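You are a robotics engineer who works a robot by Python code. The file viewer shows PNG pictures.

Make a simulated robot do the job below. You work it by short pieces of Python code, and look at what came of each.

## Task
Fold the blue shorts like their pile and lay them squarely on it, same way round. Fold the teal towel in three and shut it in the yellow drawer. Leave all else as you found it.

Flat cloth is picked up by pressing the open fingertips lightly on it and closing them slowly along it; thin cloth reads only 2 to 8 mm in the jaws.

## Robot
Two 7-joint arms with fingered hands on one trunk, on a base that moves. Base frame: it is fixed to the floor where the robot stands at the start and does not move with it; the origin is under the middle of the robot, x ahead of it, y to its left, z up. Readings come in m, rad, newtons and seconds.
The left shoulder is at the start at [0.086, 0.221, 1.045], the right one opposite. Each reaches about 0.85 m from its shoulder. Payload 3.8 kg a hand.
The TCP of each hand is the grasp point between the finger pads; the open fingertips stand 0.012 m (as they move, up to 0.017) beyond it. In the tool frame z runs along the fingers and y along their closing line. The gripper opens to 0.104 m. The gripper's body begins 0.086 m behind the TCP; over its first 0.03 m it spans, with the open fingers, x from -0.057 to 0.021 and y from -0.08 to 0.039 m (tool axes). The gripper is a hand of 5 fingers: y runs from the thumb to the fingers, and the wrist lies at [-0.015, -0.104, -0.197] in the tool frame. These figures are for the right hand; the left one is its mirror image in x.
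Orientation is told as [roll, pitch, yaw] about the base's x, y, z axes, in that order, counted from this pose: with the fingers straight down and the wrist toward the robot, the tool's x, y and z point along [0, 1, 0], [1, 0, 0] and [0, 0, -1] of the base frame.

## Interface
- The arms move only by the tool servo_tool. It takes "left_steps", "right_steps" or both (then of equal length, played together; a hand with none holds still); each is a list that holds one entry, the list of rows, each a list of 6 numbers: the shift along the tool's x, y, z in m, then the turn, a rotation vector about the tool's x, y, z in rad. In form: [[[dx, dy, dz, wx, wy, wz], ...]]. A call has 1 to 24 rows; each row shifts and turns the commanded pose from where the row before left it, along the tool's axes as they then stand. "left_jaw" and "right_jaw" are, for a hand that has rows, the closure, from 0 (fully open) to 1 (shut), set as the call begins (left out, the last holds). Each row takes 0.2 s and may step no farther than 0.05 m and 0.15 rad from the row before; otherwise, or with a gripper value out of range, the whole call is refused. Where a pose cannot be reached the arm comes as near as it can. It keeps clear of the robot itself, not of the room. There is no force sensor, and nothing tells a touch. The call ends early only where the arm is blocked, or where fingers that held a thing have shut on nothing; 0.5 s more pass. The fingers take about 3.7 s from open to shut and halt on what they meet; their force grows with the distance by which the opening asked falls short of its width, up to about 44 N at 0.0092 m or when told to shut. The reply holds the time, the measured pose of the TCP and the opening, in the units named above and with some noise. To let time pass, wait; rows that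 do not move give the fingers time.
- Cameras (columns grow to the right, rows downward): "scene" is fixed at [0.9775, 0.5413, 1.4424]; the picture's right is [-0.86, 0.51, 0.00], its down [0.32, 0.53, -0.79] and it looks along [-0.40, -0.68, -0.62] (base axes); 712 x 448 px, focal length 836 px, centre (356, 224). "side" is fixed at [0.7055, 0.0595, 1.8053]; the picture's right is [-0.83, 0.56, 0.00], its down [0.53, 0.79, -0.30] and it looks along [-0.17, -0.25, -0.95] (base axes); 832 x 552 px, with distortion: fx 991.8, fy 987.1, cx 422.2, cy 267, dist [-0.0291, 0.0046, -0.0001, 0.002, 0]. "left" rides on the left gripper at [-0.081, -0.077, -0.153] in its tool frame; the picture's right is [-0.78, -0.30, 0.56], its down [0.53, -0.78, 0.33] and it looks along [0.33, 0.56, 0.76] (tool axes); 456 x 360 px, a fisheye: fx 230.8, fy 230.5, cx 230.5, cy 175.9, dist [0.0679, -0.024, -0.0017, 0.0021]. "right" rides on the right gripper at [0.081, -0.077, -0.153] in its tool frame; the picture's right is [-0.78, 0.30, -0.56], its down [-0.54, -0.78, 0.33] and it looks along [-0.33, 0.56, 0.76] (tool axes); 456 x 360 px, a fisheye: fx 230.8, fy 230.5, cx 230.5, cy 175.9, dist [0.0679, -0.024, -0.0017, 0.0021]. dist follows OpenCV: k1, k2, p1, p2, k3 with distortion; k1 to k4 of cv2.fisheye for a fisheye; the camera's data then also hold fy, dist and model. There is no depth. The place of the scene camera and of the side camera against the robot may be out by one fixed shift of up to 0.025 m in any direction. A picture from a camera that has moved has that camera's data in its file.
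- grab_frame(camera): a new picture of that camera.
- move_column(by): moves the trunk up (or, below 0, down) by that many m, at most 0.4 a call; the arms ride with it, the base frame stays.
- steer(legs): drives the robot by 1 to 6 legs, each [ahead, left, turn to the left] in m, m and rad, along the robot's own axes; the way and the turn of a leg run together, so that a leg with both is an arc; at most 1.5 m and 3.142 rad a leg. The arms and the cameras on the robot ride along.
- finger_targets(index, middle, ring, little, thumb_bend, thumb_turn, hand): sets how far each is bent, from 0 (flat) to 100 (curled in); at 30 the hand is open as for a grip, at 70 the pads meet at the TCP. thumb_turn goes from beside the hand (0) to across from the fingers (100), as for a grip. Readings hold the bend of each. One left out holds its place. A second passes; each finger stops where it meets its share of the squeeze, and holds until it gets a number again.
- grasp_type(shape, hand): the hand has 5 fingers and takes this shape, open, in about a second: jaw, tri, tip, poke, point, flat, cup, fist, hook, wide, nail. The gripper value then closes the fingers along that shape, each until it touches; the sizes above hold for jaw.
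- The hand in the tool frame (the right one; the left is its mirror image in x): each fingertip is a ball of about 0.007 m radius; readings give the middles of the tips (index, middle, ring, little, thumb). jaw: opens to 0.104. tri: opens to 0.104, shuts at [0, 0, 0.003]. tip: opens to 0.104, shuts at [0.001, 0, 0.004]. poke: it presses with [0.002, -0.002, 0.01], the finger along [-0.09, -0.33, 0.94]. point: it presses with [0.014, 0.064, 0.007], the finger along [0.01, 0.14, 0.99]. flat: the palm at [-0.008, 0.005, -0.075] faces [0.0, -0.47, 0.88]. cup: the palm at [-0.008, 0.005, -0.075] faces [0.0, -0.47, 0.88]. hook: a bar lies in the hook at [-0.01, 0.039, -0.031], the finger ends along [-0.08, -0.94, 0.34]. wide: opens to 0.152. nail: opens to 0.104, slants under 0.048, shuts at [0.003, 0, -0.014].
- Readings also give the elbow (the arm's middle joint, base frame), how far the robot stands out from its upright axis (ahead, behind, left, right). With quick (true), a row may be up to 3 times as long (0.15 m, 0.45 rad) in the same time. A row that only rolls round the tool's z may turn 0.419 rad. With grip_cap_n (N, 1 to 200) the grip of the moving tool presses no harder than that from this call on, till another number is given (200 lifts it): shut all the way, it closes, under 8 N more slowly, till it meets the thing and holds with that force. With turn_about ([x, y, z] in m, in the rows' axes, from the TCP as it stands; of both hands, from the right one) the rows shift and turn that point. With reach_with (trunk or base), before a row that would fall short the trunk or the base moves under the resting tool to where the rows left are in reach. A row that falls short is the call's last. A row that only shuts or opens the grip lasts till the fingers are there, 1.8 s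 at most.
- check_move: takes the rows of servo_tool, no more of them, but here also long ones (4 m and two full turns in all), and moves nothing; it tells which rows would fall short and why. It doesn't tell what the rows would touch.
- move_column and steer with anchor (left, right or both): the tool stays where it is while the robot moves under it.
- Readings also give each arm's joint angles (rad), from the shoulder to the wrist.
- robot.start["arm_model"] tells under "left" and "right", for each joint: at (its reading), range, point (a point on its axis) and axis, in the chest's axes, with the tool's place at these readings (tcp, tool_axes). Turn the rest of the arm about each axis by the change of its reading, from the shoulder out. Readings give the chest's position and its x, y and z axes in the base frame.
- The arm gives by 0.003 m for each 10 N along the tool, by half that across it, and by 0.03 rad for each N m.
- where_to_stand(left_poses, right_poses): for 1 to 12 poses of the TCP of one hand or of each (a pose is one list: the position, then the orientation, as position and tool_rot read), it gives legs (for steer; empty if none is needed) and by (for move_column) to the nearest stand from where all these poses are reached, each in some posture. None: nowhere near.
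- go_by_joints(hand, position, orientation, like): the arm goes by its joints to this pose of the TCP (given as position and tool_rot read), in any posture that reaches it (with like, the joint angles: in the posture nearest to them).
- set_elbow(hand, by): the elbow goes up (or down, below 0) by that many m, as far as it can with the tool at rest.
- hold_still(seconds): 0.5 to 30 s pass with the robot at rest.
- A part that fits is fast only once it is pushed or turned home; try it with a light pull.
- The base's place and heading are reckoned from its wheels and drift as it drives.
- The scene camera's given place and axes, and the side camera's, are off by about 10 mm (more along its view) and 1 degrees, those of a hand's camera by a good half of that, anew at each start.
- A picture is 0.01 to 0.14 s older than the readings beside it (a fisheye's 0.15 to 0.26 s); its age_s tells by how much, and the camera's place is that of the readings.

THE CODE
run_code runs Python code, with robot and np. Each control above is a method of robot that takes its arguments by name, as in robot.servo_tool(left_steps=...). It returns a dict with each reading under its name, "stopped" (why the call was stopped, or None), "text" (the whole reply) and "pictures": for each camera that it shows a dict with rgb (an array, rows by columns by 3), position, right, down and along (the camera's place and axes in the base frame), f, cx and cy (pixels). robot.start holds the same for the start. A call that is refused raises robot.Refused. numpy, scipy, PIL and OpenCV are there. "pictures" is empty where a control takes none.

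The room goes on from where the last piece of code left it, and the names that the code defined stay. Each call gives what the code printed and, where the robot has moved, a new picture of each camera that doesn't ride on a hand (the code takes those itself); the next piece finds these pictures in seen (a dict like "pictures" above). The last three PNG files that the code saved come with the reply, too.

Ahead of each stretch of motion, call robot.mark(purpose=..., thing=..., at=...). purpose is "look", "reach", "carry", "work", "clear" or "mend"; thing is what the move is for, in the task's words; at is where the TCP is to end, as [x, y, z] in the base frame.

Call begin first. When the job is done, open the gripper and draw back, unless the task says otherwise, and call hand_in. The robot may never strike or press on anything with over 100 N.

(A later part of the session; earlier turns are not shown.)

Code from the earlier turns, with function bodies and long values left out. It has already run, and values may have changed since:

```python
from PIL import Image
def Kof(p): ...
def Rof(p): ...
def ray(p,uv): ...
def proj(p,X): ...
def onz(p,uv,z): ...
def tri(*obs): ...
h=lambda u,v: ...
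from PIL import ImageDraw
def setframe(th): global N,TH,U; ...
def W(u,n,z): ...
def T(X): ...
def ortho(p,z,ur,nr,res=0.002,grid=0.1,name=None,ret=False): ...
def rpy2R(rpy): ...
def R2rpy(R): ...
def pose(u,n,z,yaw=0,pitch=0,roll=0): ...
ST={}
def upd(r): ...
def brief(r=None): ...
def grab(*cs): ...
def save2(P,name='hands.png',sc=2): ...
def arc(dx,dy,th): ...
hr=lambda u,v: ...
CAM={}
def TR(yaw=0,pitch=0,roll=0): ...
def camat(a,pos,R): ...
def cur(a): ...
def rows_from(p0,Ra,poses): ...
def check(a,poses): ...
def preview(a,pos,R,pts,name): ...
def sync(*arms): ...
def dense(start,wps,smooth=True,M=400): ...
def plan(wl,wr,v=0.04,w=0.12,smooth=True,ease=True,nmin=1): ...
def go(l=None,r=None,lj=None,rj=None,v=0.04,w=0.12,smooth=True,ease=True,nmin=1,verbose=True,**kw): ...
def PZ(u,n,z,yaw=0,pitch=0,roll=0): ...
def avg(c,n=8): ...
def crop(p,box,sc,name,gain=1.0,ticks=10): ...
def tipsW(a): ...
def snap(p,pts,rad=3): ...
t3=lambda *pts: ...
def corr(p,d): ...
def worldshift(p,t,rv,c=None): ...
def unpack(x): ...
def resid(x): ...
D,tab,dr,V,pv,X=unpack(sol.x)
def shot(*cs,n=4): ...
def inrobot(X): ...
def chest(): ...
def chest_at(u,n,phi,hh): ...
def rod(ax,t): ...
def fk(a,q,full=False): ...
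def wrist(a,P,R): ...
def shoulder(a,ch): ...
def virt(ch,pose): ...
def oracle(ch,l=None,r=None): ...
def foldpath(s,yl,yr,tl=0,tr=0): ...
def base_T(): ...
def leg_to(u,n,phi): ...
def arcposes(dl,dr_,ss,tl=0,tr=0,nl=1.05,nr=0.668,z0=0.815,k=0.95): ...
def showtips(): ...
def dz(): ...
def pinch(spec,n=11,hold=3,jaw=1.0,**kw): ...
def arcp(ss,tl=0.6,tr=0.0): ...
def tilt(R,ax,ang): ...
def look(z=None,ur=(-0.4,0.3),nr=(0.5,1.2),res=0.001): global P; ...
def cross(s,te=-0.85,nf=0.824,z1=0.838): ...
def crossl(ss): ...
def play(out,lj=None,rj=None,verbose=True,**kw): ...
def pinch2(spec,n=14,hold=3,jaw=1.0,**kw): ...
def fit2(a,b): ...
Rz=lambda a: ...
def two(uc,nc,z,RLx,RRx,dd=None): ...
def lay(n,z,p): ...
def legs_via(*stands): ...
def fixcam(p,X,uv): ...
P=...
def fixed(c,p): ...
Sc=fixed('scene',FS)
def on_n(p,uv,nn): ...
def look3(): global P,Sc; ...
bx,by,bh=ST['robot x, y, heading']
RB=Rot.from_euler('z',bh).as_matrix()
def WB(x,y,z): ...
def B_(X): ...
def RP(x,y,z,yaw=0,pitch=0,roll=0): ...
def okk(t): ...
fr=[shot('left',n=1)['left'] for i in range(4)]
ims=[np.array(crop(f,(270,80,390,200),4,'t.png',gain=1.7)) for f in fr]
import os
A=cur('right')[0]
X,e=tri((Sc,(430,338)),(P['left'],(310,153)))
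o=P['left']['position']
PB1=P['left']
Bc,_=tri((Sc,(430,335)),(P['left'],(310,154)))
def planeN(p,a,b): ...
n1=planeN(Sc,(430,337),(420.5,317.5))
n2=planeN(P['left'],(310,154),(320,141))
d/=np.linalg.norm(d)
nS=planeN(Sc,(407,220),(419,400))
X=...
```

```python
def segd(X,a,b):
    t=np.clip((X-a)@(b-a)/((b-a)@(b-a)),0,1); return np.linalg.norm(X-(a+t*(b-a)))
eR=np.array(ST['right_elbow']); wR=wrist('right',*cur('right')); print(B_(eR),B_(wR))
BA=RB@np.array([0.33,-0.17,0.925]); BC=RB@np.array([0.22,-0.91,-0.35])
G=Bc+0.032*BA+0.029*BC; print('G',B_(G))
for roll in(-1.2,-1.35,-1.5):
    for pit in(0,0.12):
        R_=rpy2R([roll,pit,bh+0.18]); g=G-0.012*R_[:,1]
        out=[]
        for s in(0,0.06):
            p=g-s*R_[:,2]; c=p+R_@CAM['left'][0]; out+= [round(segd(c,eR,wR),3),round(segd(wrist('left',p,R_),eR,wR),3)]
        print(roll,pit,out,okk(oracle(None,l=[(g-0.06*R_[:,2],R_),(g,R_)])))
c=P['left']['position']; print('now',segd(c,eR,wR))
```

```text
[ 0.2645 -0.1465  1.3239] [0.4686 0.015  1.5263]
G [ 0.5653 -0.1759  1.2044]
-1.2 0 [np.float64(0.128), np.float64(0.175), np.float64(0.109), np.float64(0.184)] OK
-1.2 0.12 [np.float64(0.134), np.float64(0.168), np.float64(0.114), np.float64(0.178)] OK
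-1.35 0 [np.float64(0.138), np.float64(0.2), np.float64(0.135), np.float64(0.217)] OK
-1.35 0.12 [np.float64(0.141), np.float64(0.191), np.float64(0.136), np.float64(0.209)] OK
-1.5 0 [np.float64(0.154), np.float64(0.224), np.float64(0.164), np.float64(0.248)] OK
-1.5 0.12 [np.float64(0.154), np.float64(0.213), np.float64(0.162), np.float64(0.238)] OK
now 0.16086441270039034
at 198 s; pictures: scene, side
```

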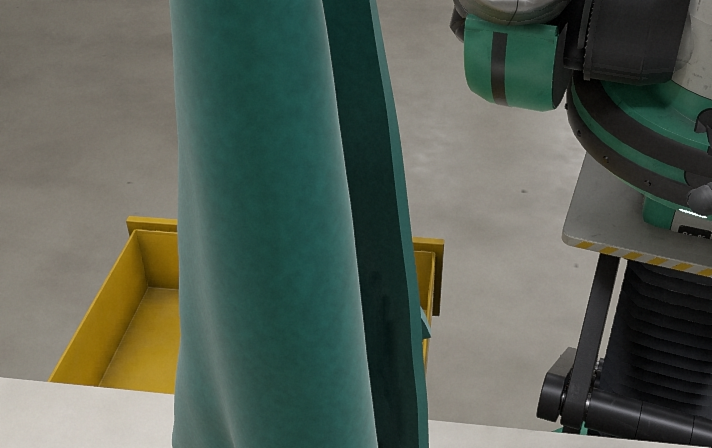

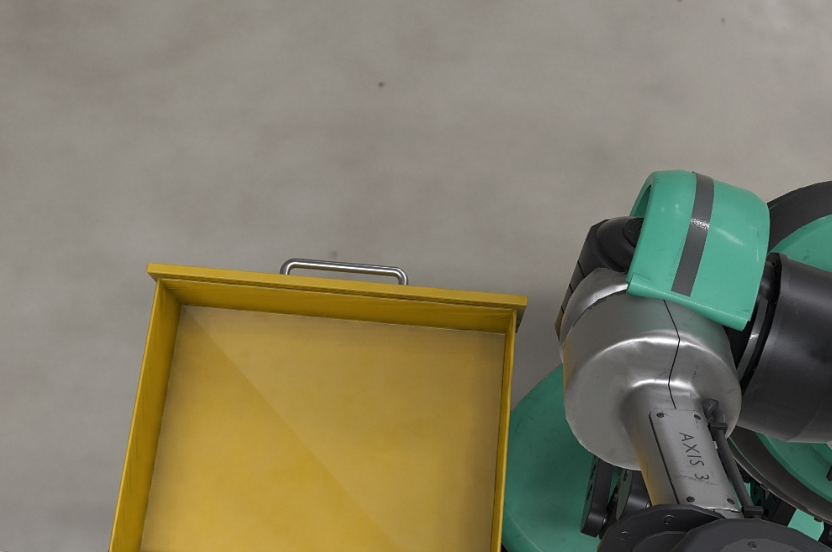

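```python
RL=rpy2R([-1.35,0.1,bh+0.18]); g=G-0.013*RL[:,1]
pre=g-0.058*RL[:,2]
robot.mark(purpose='reach',thing='teal towel, second corner',at=[float(v) for v in g])
go(l=[(pre,RL)],lj=0.6,v=0.025,w=0.08)
print([B_(t).round(3).tolist() for t in tipsW('left')])
look3(); Image.fromarray(Sc['rgb']).save('sc.png')
I=crop(P['left'],(180,100,360,280),6,'c1.png',gain=1.7)
d=ImageDraw.Draw(I)
for X,c in[(Bc,'red'),(G,'yellow')]+[(t,'white') for t in tipsW('left')]:
    u_,v_=proj(P['left'],X)[0]; u_=(u_-180+.5)*6; v_=(v_-100+.5)*6; d.ellipse([u_-4,v_-4,u_+4,v_+4],outline=c)
I.save('c1.png')
```

```text
t 200.0 stopped None base [0.306, 0.1253, 0.628] baseT [0.1565 0.2913] chest [0.1606 0.3071 1.1381]
  left [0.4108 0.7868 1.2193] rpy [-1.352   0.097  -0.0788] w 0.0403 elbow [-0.057   0.6852  1.0618] q [1.405, 0.365, -0.85, 1.894, 0.733, -1.058, 2.072]
  right [0.45   0.8447 1.4598] rpy [-0.002  -0.782  -1.1698] w 0.0 elbow [0.3654 0.5111 1.3248] q [2.459, -0.154, -1.443, 0.454, 0.417, -1.758, 0.951]
  err left [-0.0006 -0.0001  0.001 ] [ 0.0008 -0.0035 -0.0048]
[[0.573, -0.122, 1.222], [0.57, -0.118, 1.205], [0.568, -0.11, 1.189], [0.565, -0.096, 1.178], [0.516, -0.129, 1.221]]
at 201 s; pictures: scene, side, hands.png, sc.png, c1.png
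```

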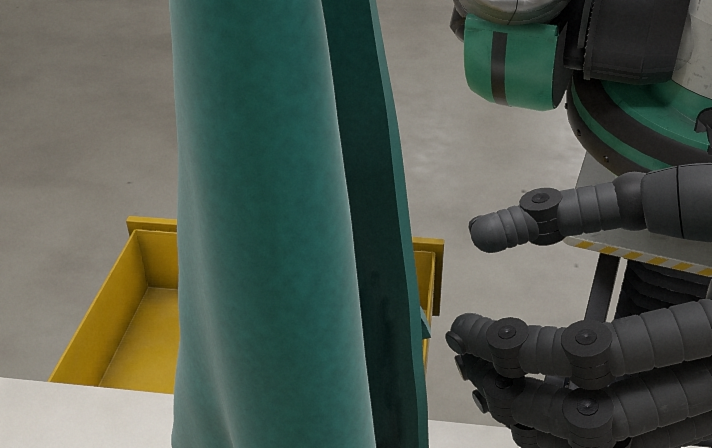

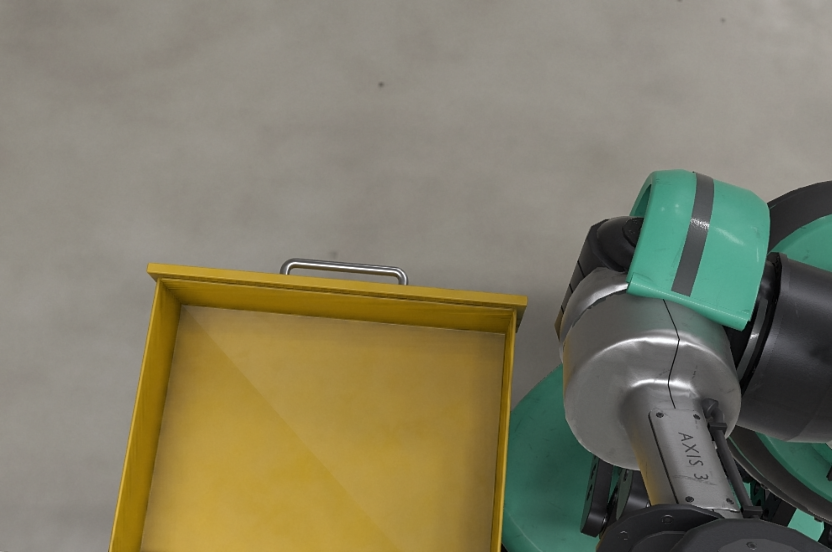

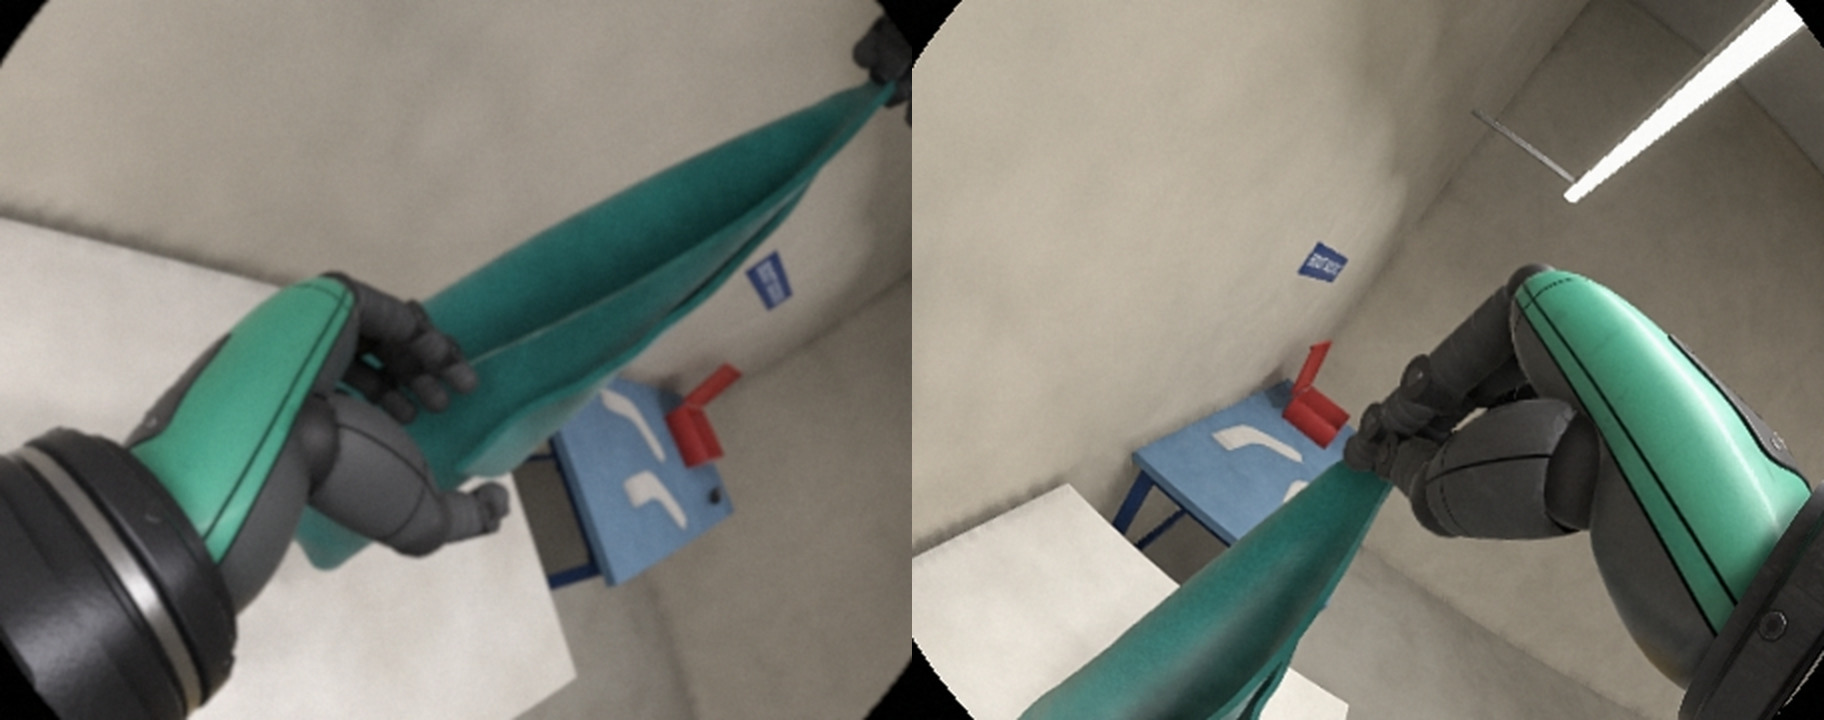

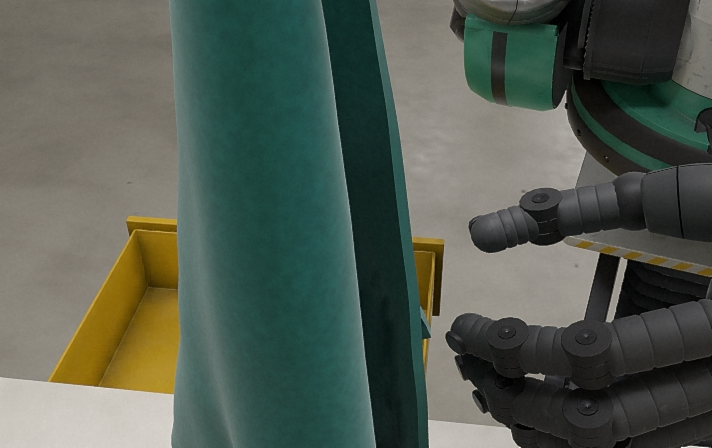

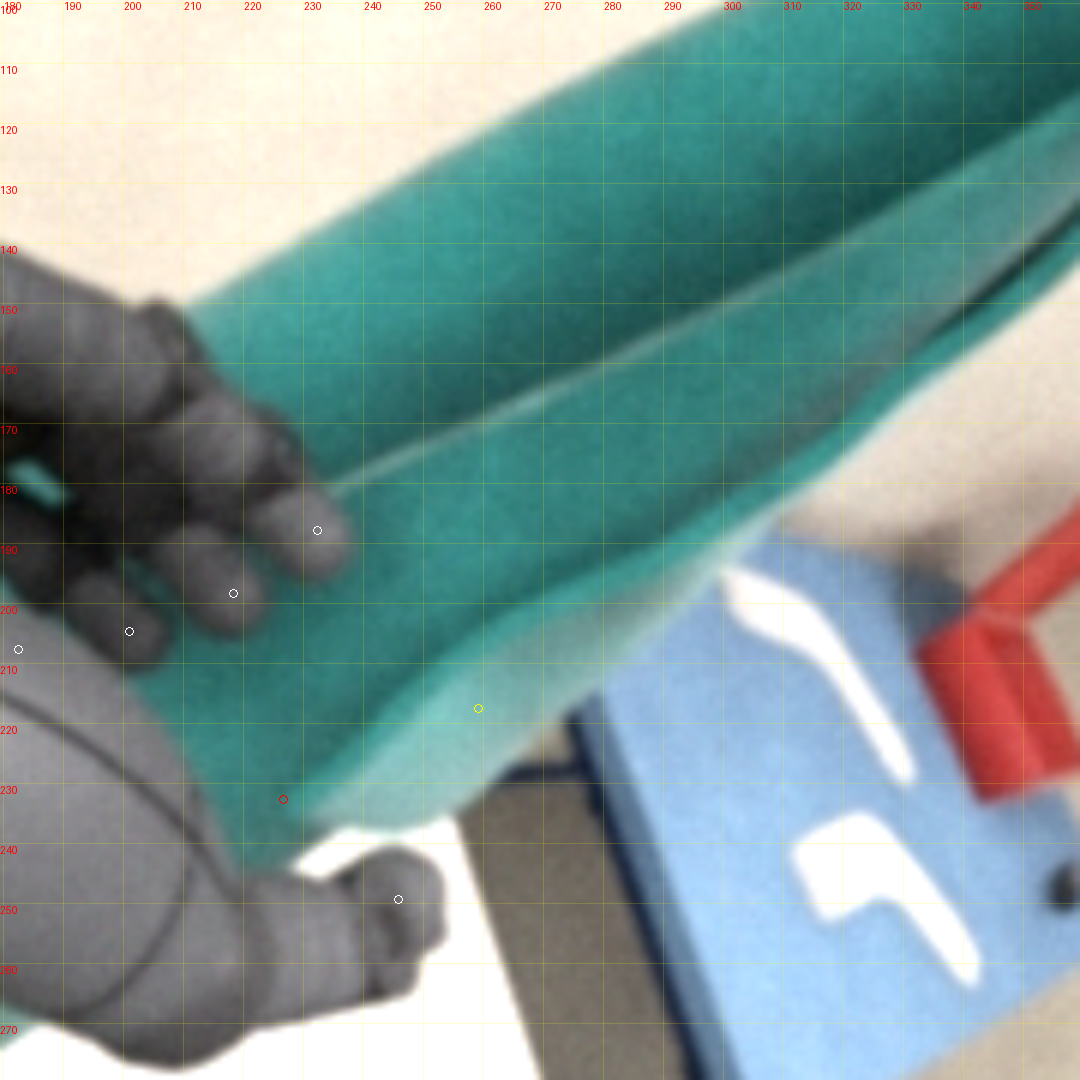

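```python
g2=g-0.002*RL[:,1]+0.003*RL[:,2]
go(l=[(g2,RL)],v=0.015)
p1=shot('left',n=1)['left']
play({'left':[(g2,RL)]*8},lj=1.0)
look3(); save2({'a':p1,'b':P['left']})
crop(P['left'],(170,140,330,280),6,'c1.png',gain=1.7)
print(ST['left_fingertips'])
```

```text
t 202.8 stopped None base [0.306, 0.1253, 0.628] baseT [0.1565 0.2913] chest [0.1606 0.3071 1.1381]
  left [0.4702 0.7787 1.206 ] rpy [-1.354   0.098  -0.0778] w 0.0403 elbow [-0.006   0.6819  1.06  ] q [1.419, 0.195, -0.918, 1.761, 0.599, -1.038, 2.114]
  right [0.4499 0.8446 1.4598] rpy [-0.004  -0.782  -1.1698] w 0.0 elbow [0.3654 0.5111 1.3248] q [2.459, -0.154, -1.443, 0.456, 0.417, -1.758, 0.951]
  err left [-0.0004 -0.0005  0.0008] [-0.0013 -0.0043 -0.0036]
t 209.8 stopped None base [0.306, 0.1253, 0.628] baseT [0.1565 0.2913] chest [0.1606 0.3071 1.1381]
  left [0.4705 0.7784 1.2055] rpy [-1.354   0.099  -0.0778] w 0.0 elbow [-0.006   0.6819  1.06  ] q [1.417, 0.195, -0.92, 1.763, 0.599, -1.038, 2.115]
  right [0.4499 0.8446 1.4598] rpy [-0.004  -0.782  -1.1698] w 0.0 elbow [0.3654 0.5111 1.3248] q [2.459, -0.154, -1.443, 0.456, 0.417, -1.758, 0.951]
  err left [-0.     -0.0007  0.0003] [-0.002  -0.0036 -0.0036]
[[-0.0058, -0.001, 0.003], [0.011, 0.0001, 0.0037], [0.0283, 0.0, -0.0006], [0.0423, 0.0021, -0.0122], [0.0013, 0.0007, 0.001]]
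at 212 s; pictures: scene, side, hands.png, c1.png
```

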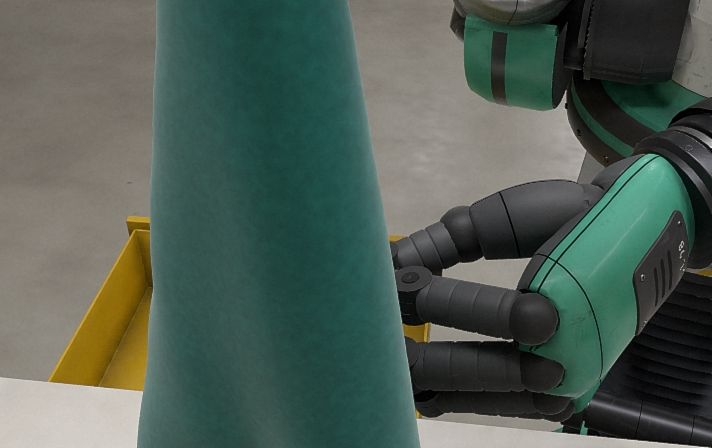

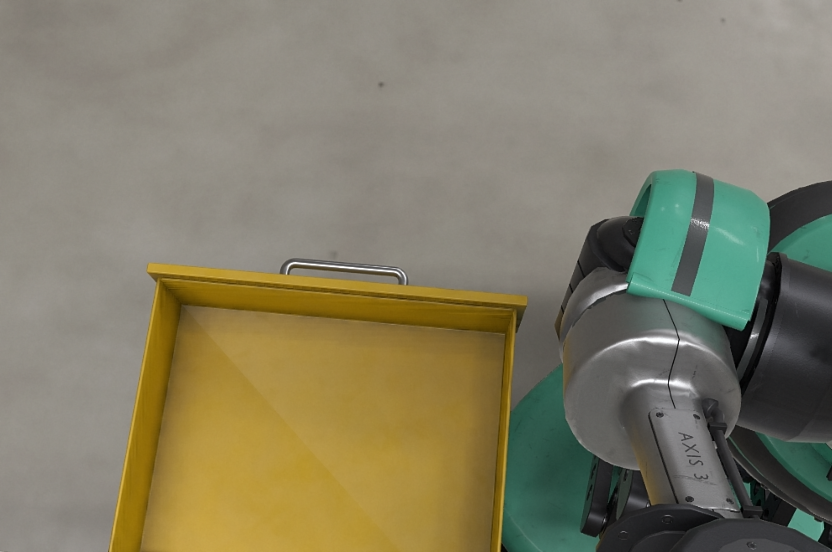

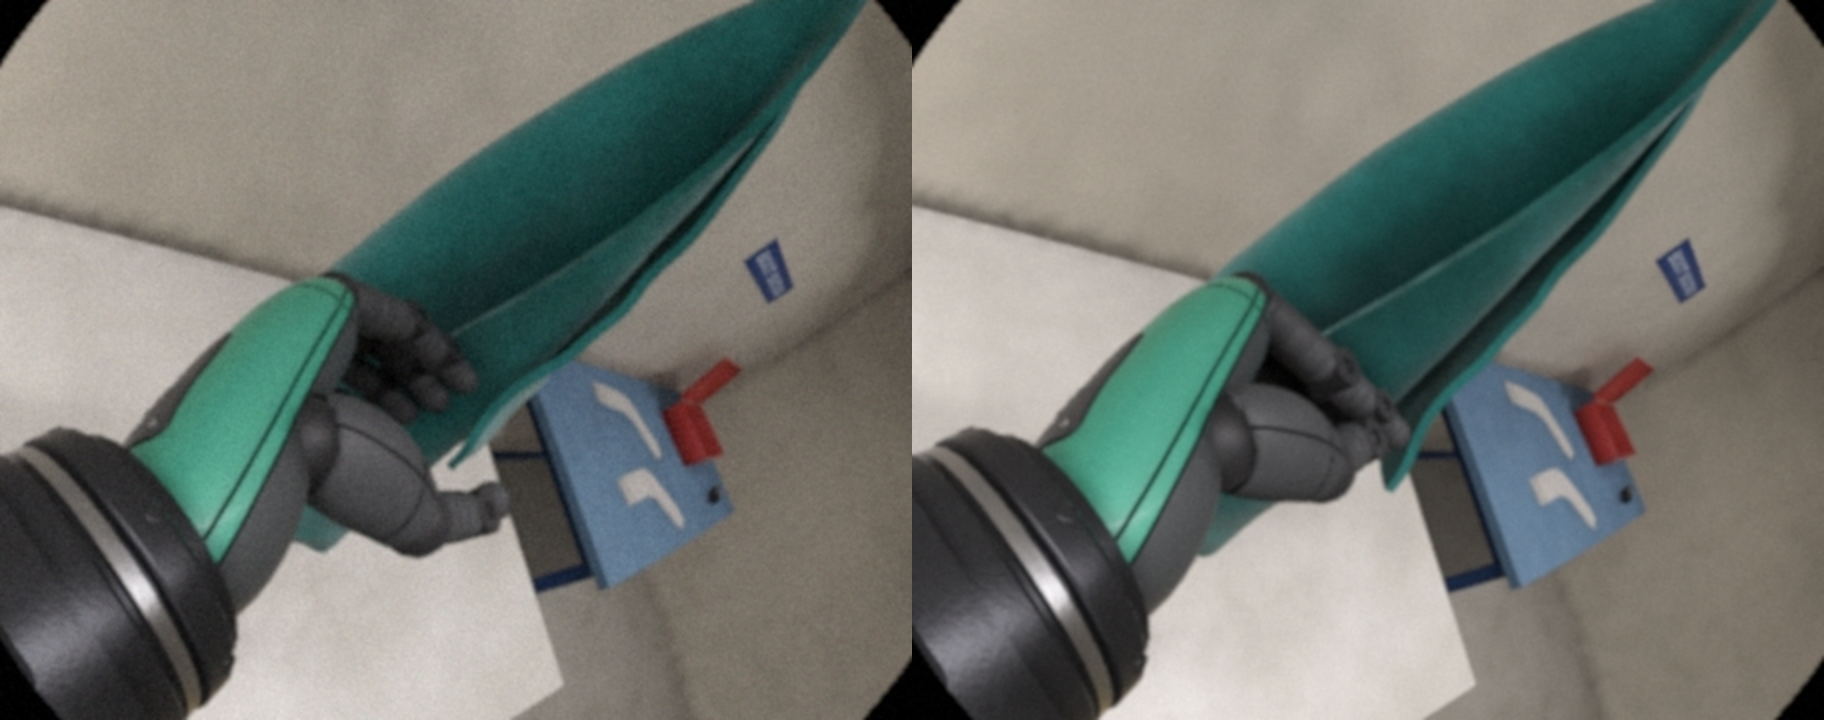

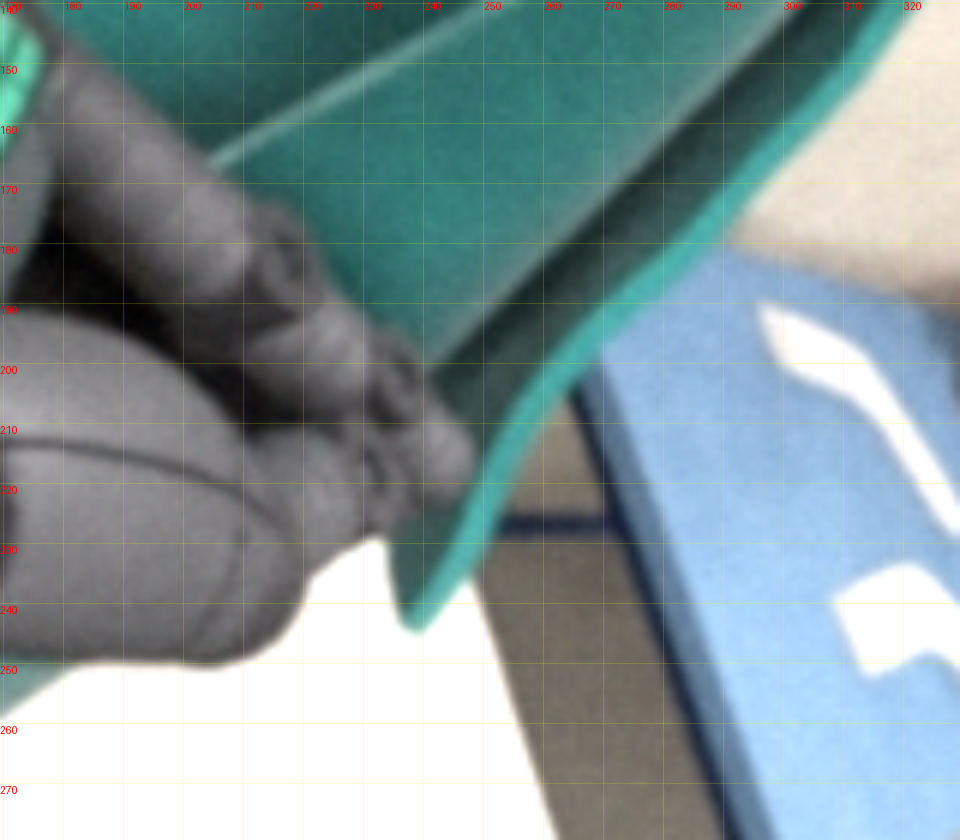

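```python
import matplotlib
print('mpl ok')
```

```text
Traceback (most recent call last):
  File "code88", line 1, in <module>
    import matplotlib
ModuleNotFoundError: No module named 'matplotlib'
at 212 s; pictures: none, as the robot has not moved
```

```python
Ppre=camat('left',pre,RL); A=cur('right')[0]
def tang(p,uv,z=1.19):
    o=p['position']; d=ray(p,uv)[0]; n=np.cross(d,A-o); n=n@RB; a=B_(A)
    # line in plane z: n.(X-a)=0
    c=n@a-n[2]*z; nn=np.hypot(n[0],n[1]); nx,ny,c=n[0]/nn,n[1]/nn,c/nn
    return [round((c-ny*y)/nx,4) for y in(-0.13,-0.15,-0.17,-0.19)]
print('x at y=-.13,-.15,-.17,-.19')
for uv in[(318,164),(306,180)]: print('Dfold v1',tang(PB1,uv))
for uv in[(228,243),(236,238),(335,153),(355,137)]: print('Dfold pre',tang(Ppre,uv))
for uv in[(310,154),(320,141),(332,126)]: print('Bedge v1',tang(PB1,uv))
for uv in[(229,235),(245,216),(260,204)]: print('Bedge pre',tang(Ppre,uv))
for uv in[(330,166)]: print('wrap v1',tang(PB1,uv))
for uv in[(255,235)]: print('wrap pre',tang(Ppre,uv))
for uv in[(300,125)]: print('Dedge v1',tang(PB1,uv))
for uv in[(250,174)]: print('Dedge pre',tang(Ppre,uv))
print('now')
for nm,uv in[('Dedge',(215,161)),('Dfold',(245,195)),('B',(238,244)),('Be',(250,220)),('Be2',(265,200))]: print(nm,tang(P['left'],uv))
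print(B_(P['left']['position']),B_(Ppre['position']))
X,e=tri((PB1,(310,154)),(Ppre,(229,235))); print(B_(X),e)
save2(P)
crop(P['right'],(30,200,260,360),6,'c2.png',gain=1.5)
```

```text
x at y=-.13,-.15,-.17,-.19
Dfold v1 [np.float64(0.5032), np.float64(0.5283), np.float64(0.5534), np.float64(0.5784)]
Dfold v1 [np.float64(0.5061), np.float64(0.5313), np.float64(0.5565), np.float64(0.5818)]
Dfold pre [np.float64(0.5235), np.float64(0.5408), np.float64(0.5581), np.float64(0.5754)]
Dfold pre [np.float64(0.5213), np.float64(0.5385), np.float64(0.5557), np.float64(0.5728)]
Dfold pre [np.float64(0.5048), np.float64(0.5208), np.float64(0.5369), np.float64(0.5529)]
Dfold pre [np.float64(0.4958), np.float64(0.5112), np.float64(0.5266), np.float64(0.542)]
Bedge v1 [np.float64(0.5289), np.float64(0.5554), np.float64(0.582), np.float64(0.6085)]
Bedge v1 [np.float64(0.5267), np.float64(0.5531), np.float64(0.5795), np.float64(0.606)]
Bedge v1 [np.float64(0.5224), np.float64(0.5485), np.float64(0.5747), np.float64(0.6009)]
Bedge pre [np.float64(0.5298), np.float64(0.5476), np.float64(0.5653), np.float64(0.583)]
Bedge pre [np.float64(0.5339), np.float64(0.5519), np.float64(0.5699), np.float64(0.5879)]
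Bedge pre [np.float64(0.532), np.float64(0.5498), np.float64(0.5677), np.float64(0.5856)]
wrap v1 [np.float64(0.4805), np.float64(0.5042), np.float64(0.528), np.float64(0.5517)]
wrap pre [np.float64(0.508), np.float64(0.5243), np.float64(0.5405), np.float64(0.5568)]
Dedge v1 [np.float64(0.5905), np.float64(0.6206), np.float64(0.6507), np.float64(0.6809)]
Dedge pre [np.float64(0.574), np.float64(0.5947), np.float64(0.6154), np.float64(0.6361)]
now
Dedge [np.float64(0.5514), np.float64(0.5812), np.float64(0.6109), np.float64(0.6406)]
Dfold [np.float64(0.4943), np.float64(0.517), np.float64(0.5398), np.float64(0.5626)]
B [np.float64(0.4678), np.float64(0.4874), np.float64(0.507), np.float64(0.5266)]
Be [np.float64(0.4736), np.float64(0.4938), np.float64(0.5141), np.float64(0.5344)]
Be2 [np.float64(0.4745), np.float64(0.4949), np.float64(0.5153), np.float64(0.5357)]
[ 0.4605 -0.0567  1.3272] [ 0.4558 -0.0054  1.3384]
[ 0.5477 -0.1476  1.1864] [0.0025, 0.0025]
at 212 s; pictures: hands.png, c2.png
```

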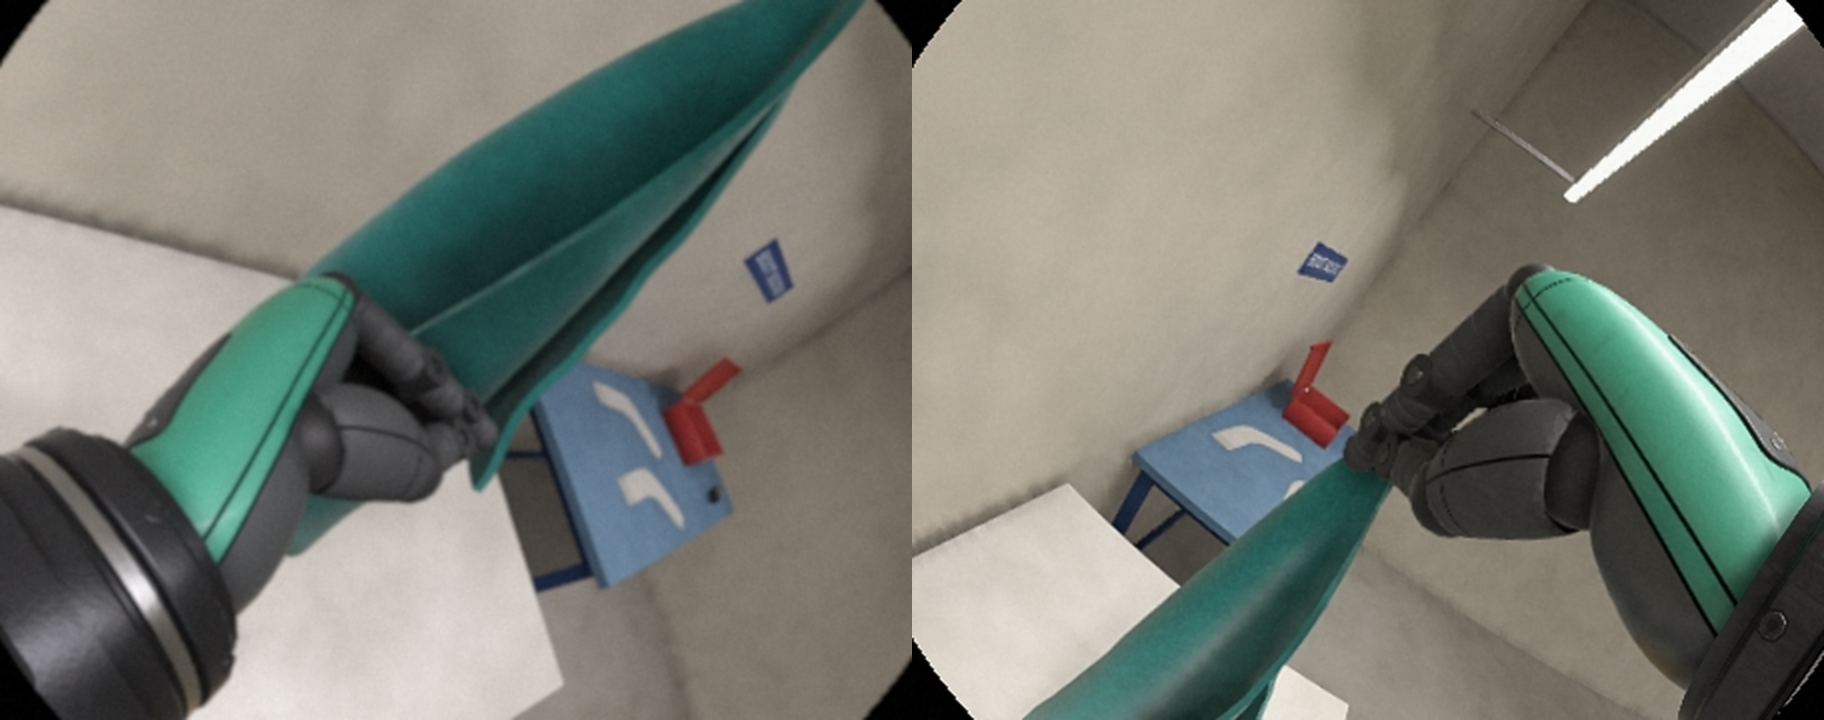

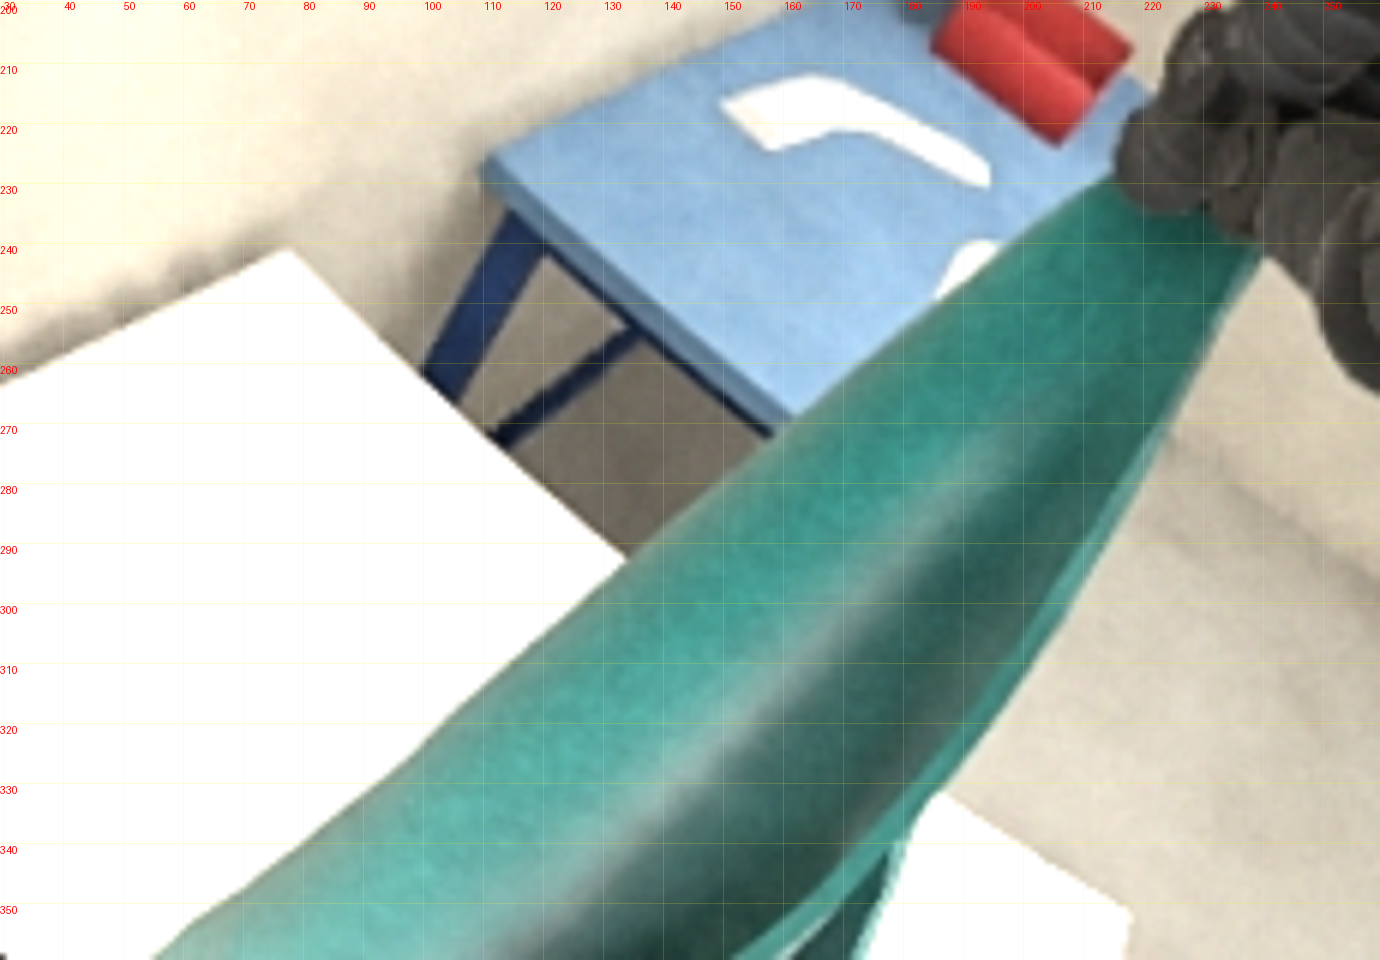

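```python
RL=rpy2R([-1.25,0.2,bh-0.2])
idx=WB(0.564,-0.118,1.208); pre=idx-RL@np.array([-0.006,0.028,0.003]); print(B_(pre))
c=pre+RL@CAM['left'][0]; print('cam',B_(c),segd(c,eR,wR),segd(wrist('left',pre,RL),eR,wR))
print(okk(oracle(None,l=[(pre,RL)])))
robot.mark(purpose='mend',thing='teal towel, second corner',at=[float(v) for v in pre])
go(l=[(pre,RL)],lj=0.6,v=0.012,w=0.07)
upd(robot.hold_still(seconds=3.0))
look3()
print([B_(t).round(3).tolist() for t in tipsW('left')])
crop(P['left'],(180,120,340,280),6,'c1.png',gain=1.7)
crop(Sc,(340,180,560,440),4,'c2.png',gain=1.5,ticks=20)
```

```text
[ 0.5371 -0.1077  1.2089]
cam [0.511  0.0188 1.3472] 0.16488927470934356 0.24315728387999752
OK
t 217.1 stopped None base [0.306, 0.1253, 0.628] baseT [0.1565 0.2913] chest [0.1604 0.307  1.1387]
  left [0.3959 0.7837 1.2099] rpy [-1.255   0.195  -0.4558] w 0.04 elbow [-0.0612  0.6878  1.0771] q [1.452, 0.379, -0.78, 1.634, 1.403, -1.052, 1.447]
  right [0.4499 0.8446 1.4598] rpy [-0.004  -0.782  -1.1698] w 0.0 elbow [0.3662 0.51   1.325 ] q [2.457, -0.15, -1.443, 0.459, 0.417, -1.759, 0.953]
  err left [ 0.0002 -0.0005  0.001 ] [-0.0024 -0.0066 -0.001 ]
[[0.564, -0.12, 1.208], [0.562, -0.114, 1.193], [0.561, -0.105, 1.179], [0.564, -0.088, 1.167], [0.508, -0.105, 1.214]]
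at 223 s; pictures: scene, side, hands.png, c1.png, c2.png
```

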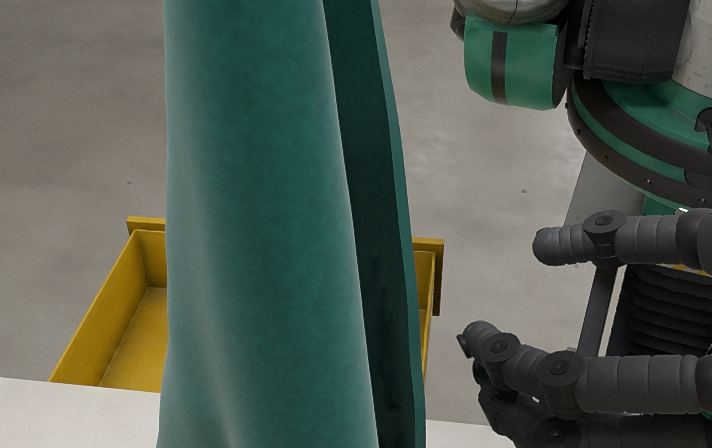

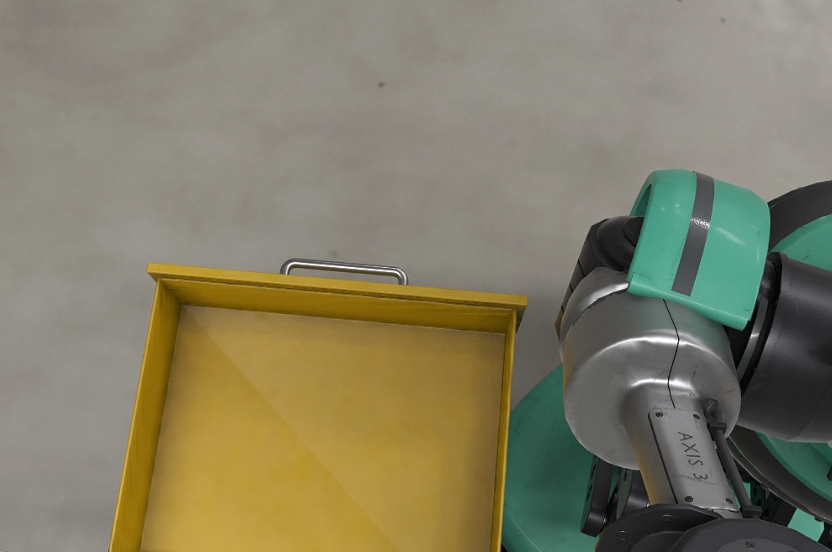

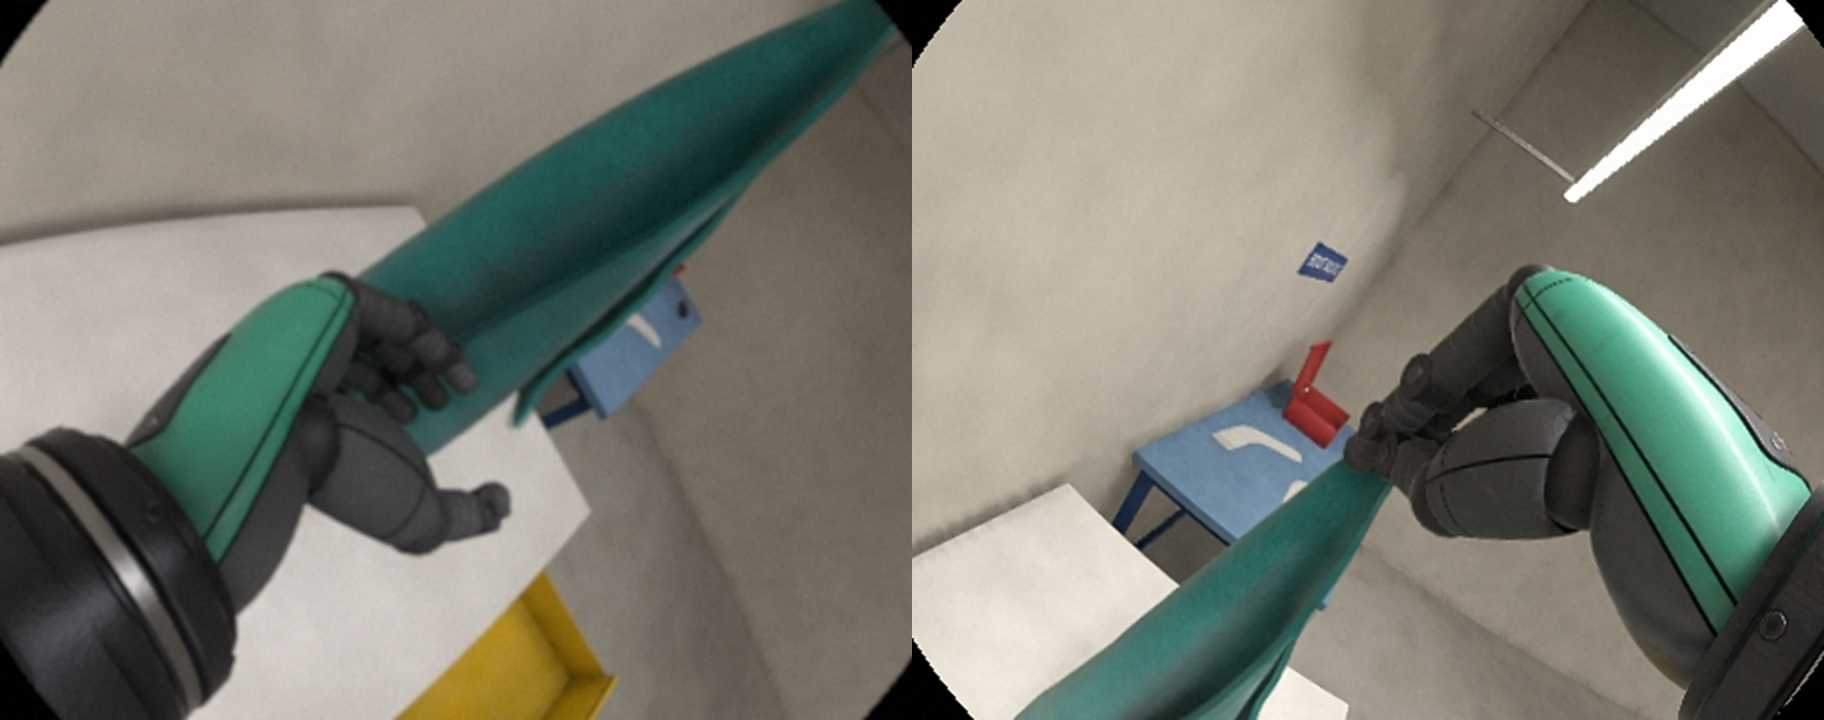

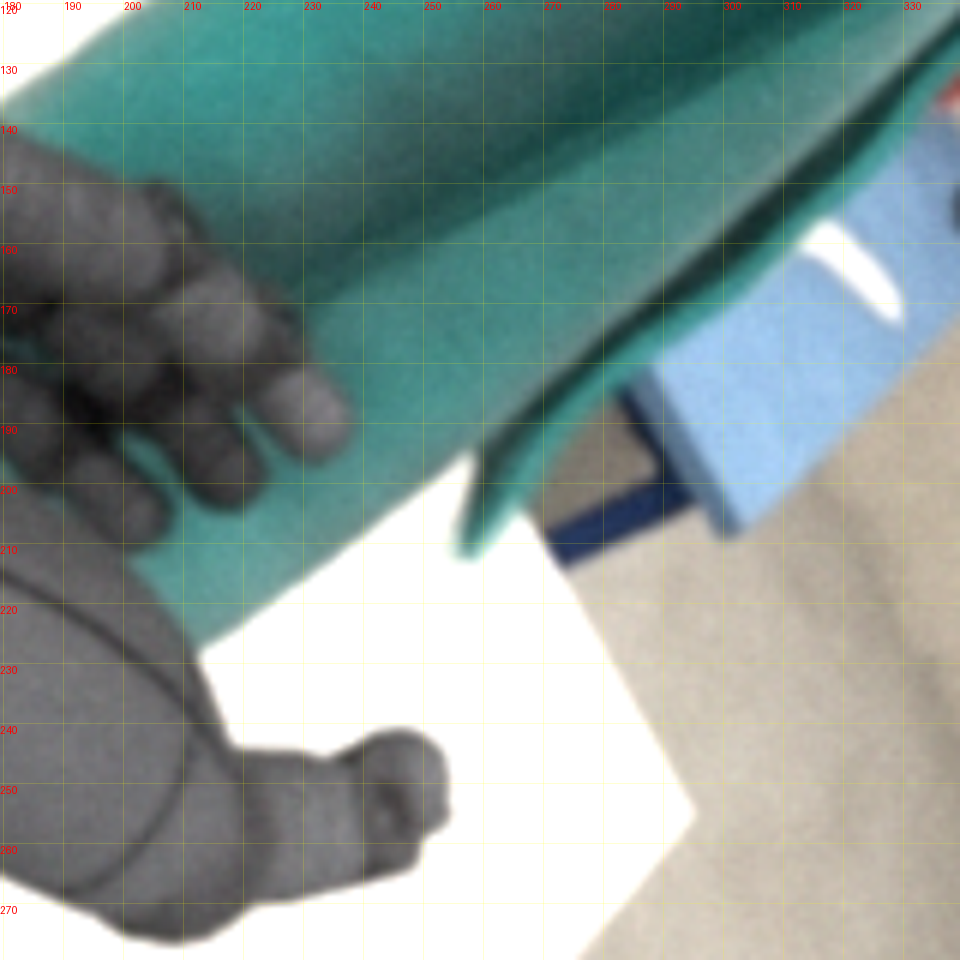

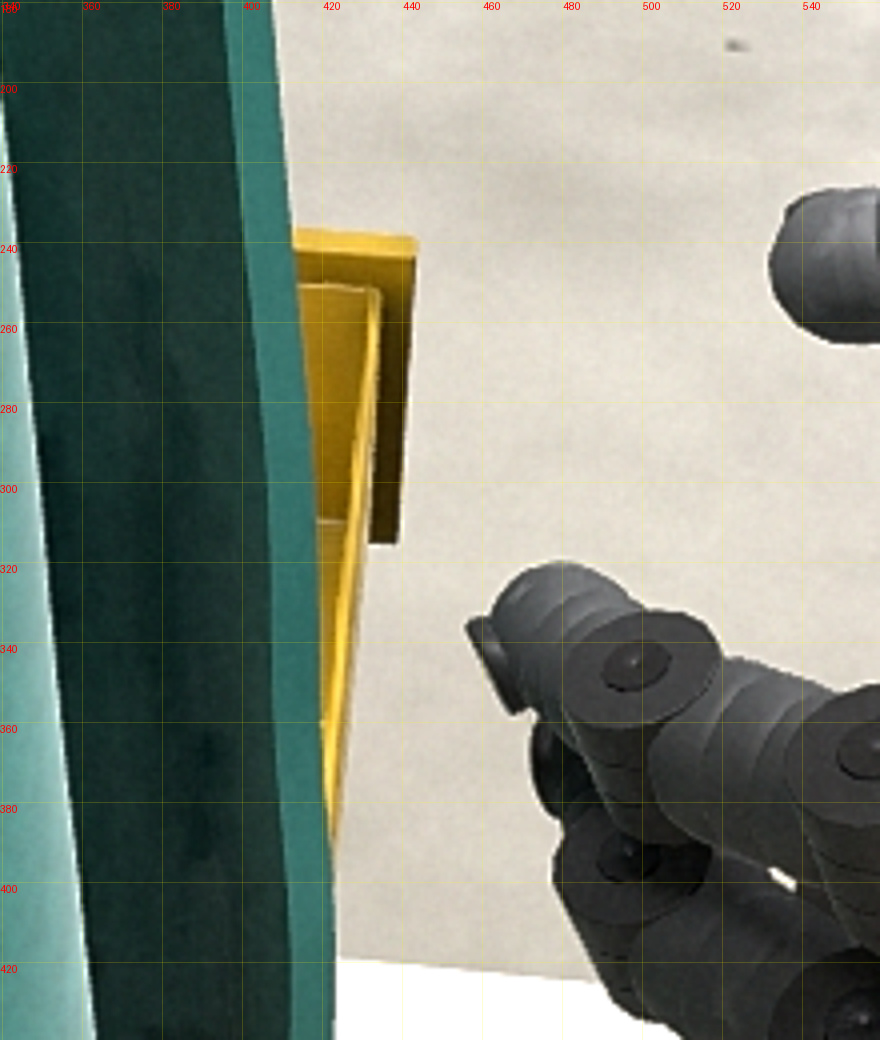

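```python
PB3=P['left']; o=PB3['position']; print('cam',B_(o))
d=ray(PB3,(257.5,211.5))[0]
for t in np.arange(0.22,0.275,0.005):
    X=o+d*t; print(round(t,3),B_(X),round(np.linalg.norm(X-A),4),proj(Sc,X).round())
for nm,uv in[('Dedge',(240,168)),('Dfold',(257,194)),('Dfold low',(220,223)),('B',(257.5,211.5)),('Be',(266,197)),('Be2',(278,184)),('bottom',(258,197))]: print(nm,[float(x) for x in tang(PB3,uv)])
print('old',np.linalg.norm(Bc-A))
fr=[shot('left',n=1)['left'] for i in range(4)]
ims=[np.array(crop(f,(235,165,295,225),8,'c1.png',gain=1.7)) for f in fr]
Image.fromarray(np.vstack([np.hstack(ims[:2]),np.hstack(ims[2:])])).save('c1.png')
```

```text
cam [0.5115 0.0264 1.3499]
0.22 [ 0.5381 -0.1408  1.2094] 0.2603 [[446. 275.]]
0.225 [ 0.5387 -0.1446  1.2062] 0.2632 [[436. 280.]]
0.23 [ 0.5393 -0.1484  1.2031] 0.2661 [[427. 284.]]
0.235 [ 0.5399 -0.1522  1.1999] 0.2691 [[417. 289.]]
0.24 [ 0.5406 -0.1561  1.1967] 0.2722 [[408. 293.]]
0.245 [ 0.5412 -0.1599  1.1935] 0.2753 [[399. 297.]]
0.25 [ 0.5418 -0.1637  1.1903] 0.2785 [[390. 301.]]
0.255 [ 0.5424 -0.1675  1.1871] 0.2817 [[381. 306.]]
0.26 [ 0.543  -0.1713  1.1839] 0.285 [[372. 310.]]
0.265 [ 0.5436 -0.1751  1.1807] 0.2883 [[364. 314.]]
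0.27 [ 0.5442 -0.1789  1.1775] 0.2917 [[355. 317.]]
0.275 [ 0.5448 -0.1827  1.1743] 0.2951 [[347. 321.]]
Dedge [0.5779, 0.5882, 0.5985, 0.6088]
Dfold [0.5427, 0.5512, 0.5597, 0.5683]
Dfold low [0.5479, 0.5567, 0.5655, 0.5743]
B [0.5284, 0.5363, 0.5441, 0.552]
Be [0.5331, 0.5411, 0.5492, 0.5573]
Be2 [0.5337, 0.5418, 0.5499, 0.558]
bottom [0.5395, 0.5478, 0.5562, 0.5646]
old 0.28157595778048944
at 225 s; pictures: c1.png
```

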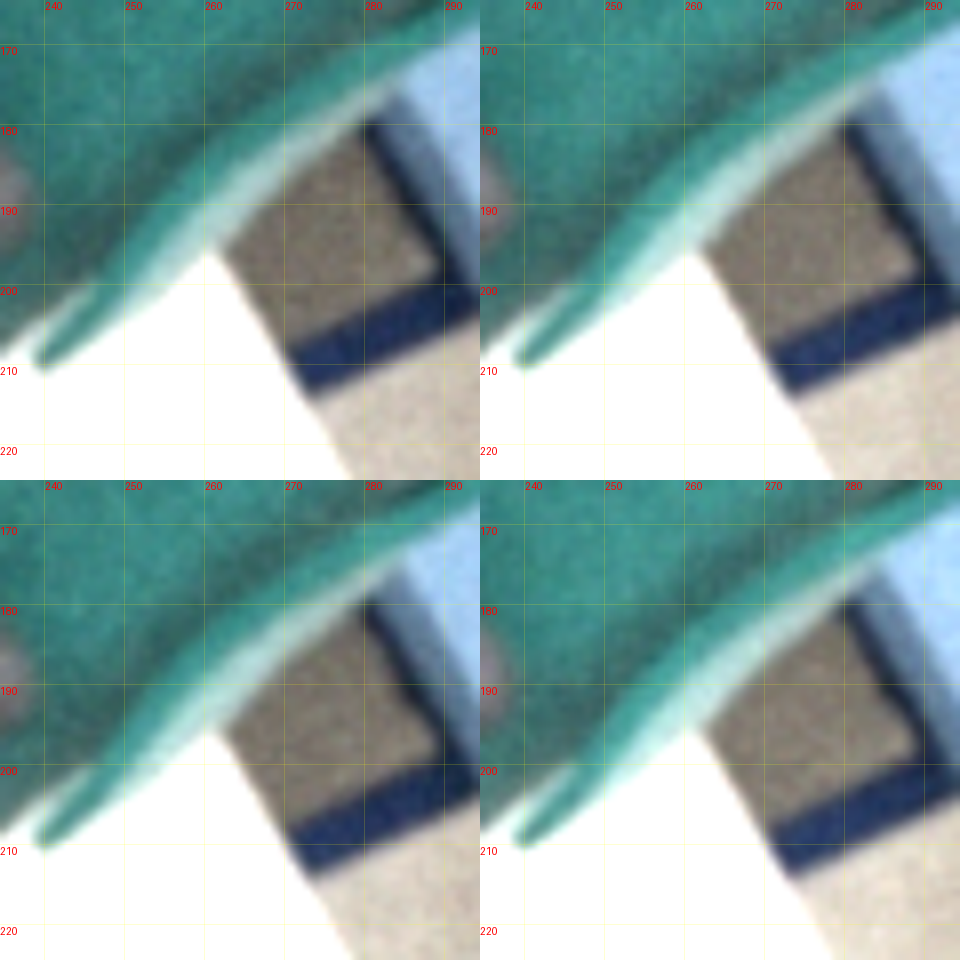

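```python
import time
fr=[];sc=[]
for i in range(6):
    r=robot.grab_frame(camera='left'); fr.append(corr(r['pictures']['left'],D['left'])); print(r.get('time_s'),end=' ')
    sc.append(fixed('scene',robot.grab_frame(camera='scene')['pictures']['scene']))
    time.sleep(0.3)
ims=[np.array(crop(f,(220,165,290,235),6,'c1.png',gain=1.7)) for f in fr]
Image.fromarray(np.vstack([np.hstack(ims[:3]),np.hstack(ims[3:])])).save('c1.png')
ims=[np.array(crop(f,(390,290,460,360),6,'c2.png',gain=1.5)) for f in sc]
Image.fromarray(np.vstack([np.hstack(ims[:3]),np.hstack(ims[3:])])).save('c2.png')
```

```text
None None None None None None
at 225 s; pictures: c1.png, c2.png
```

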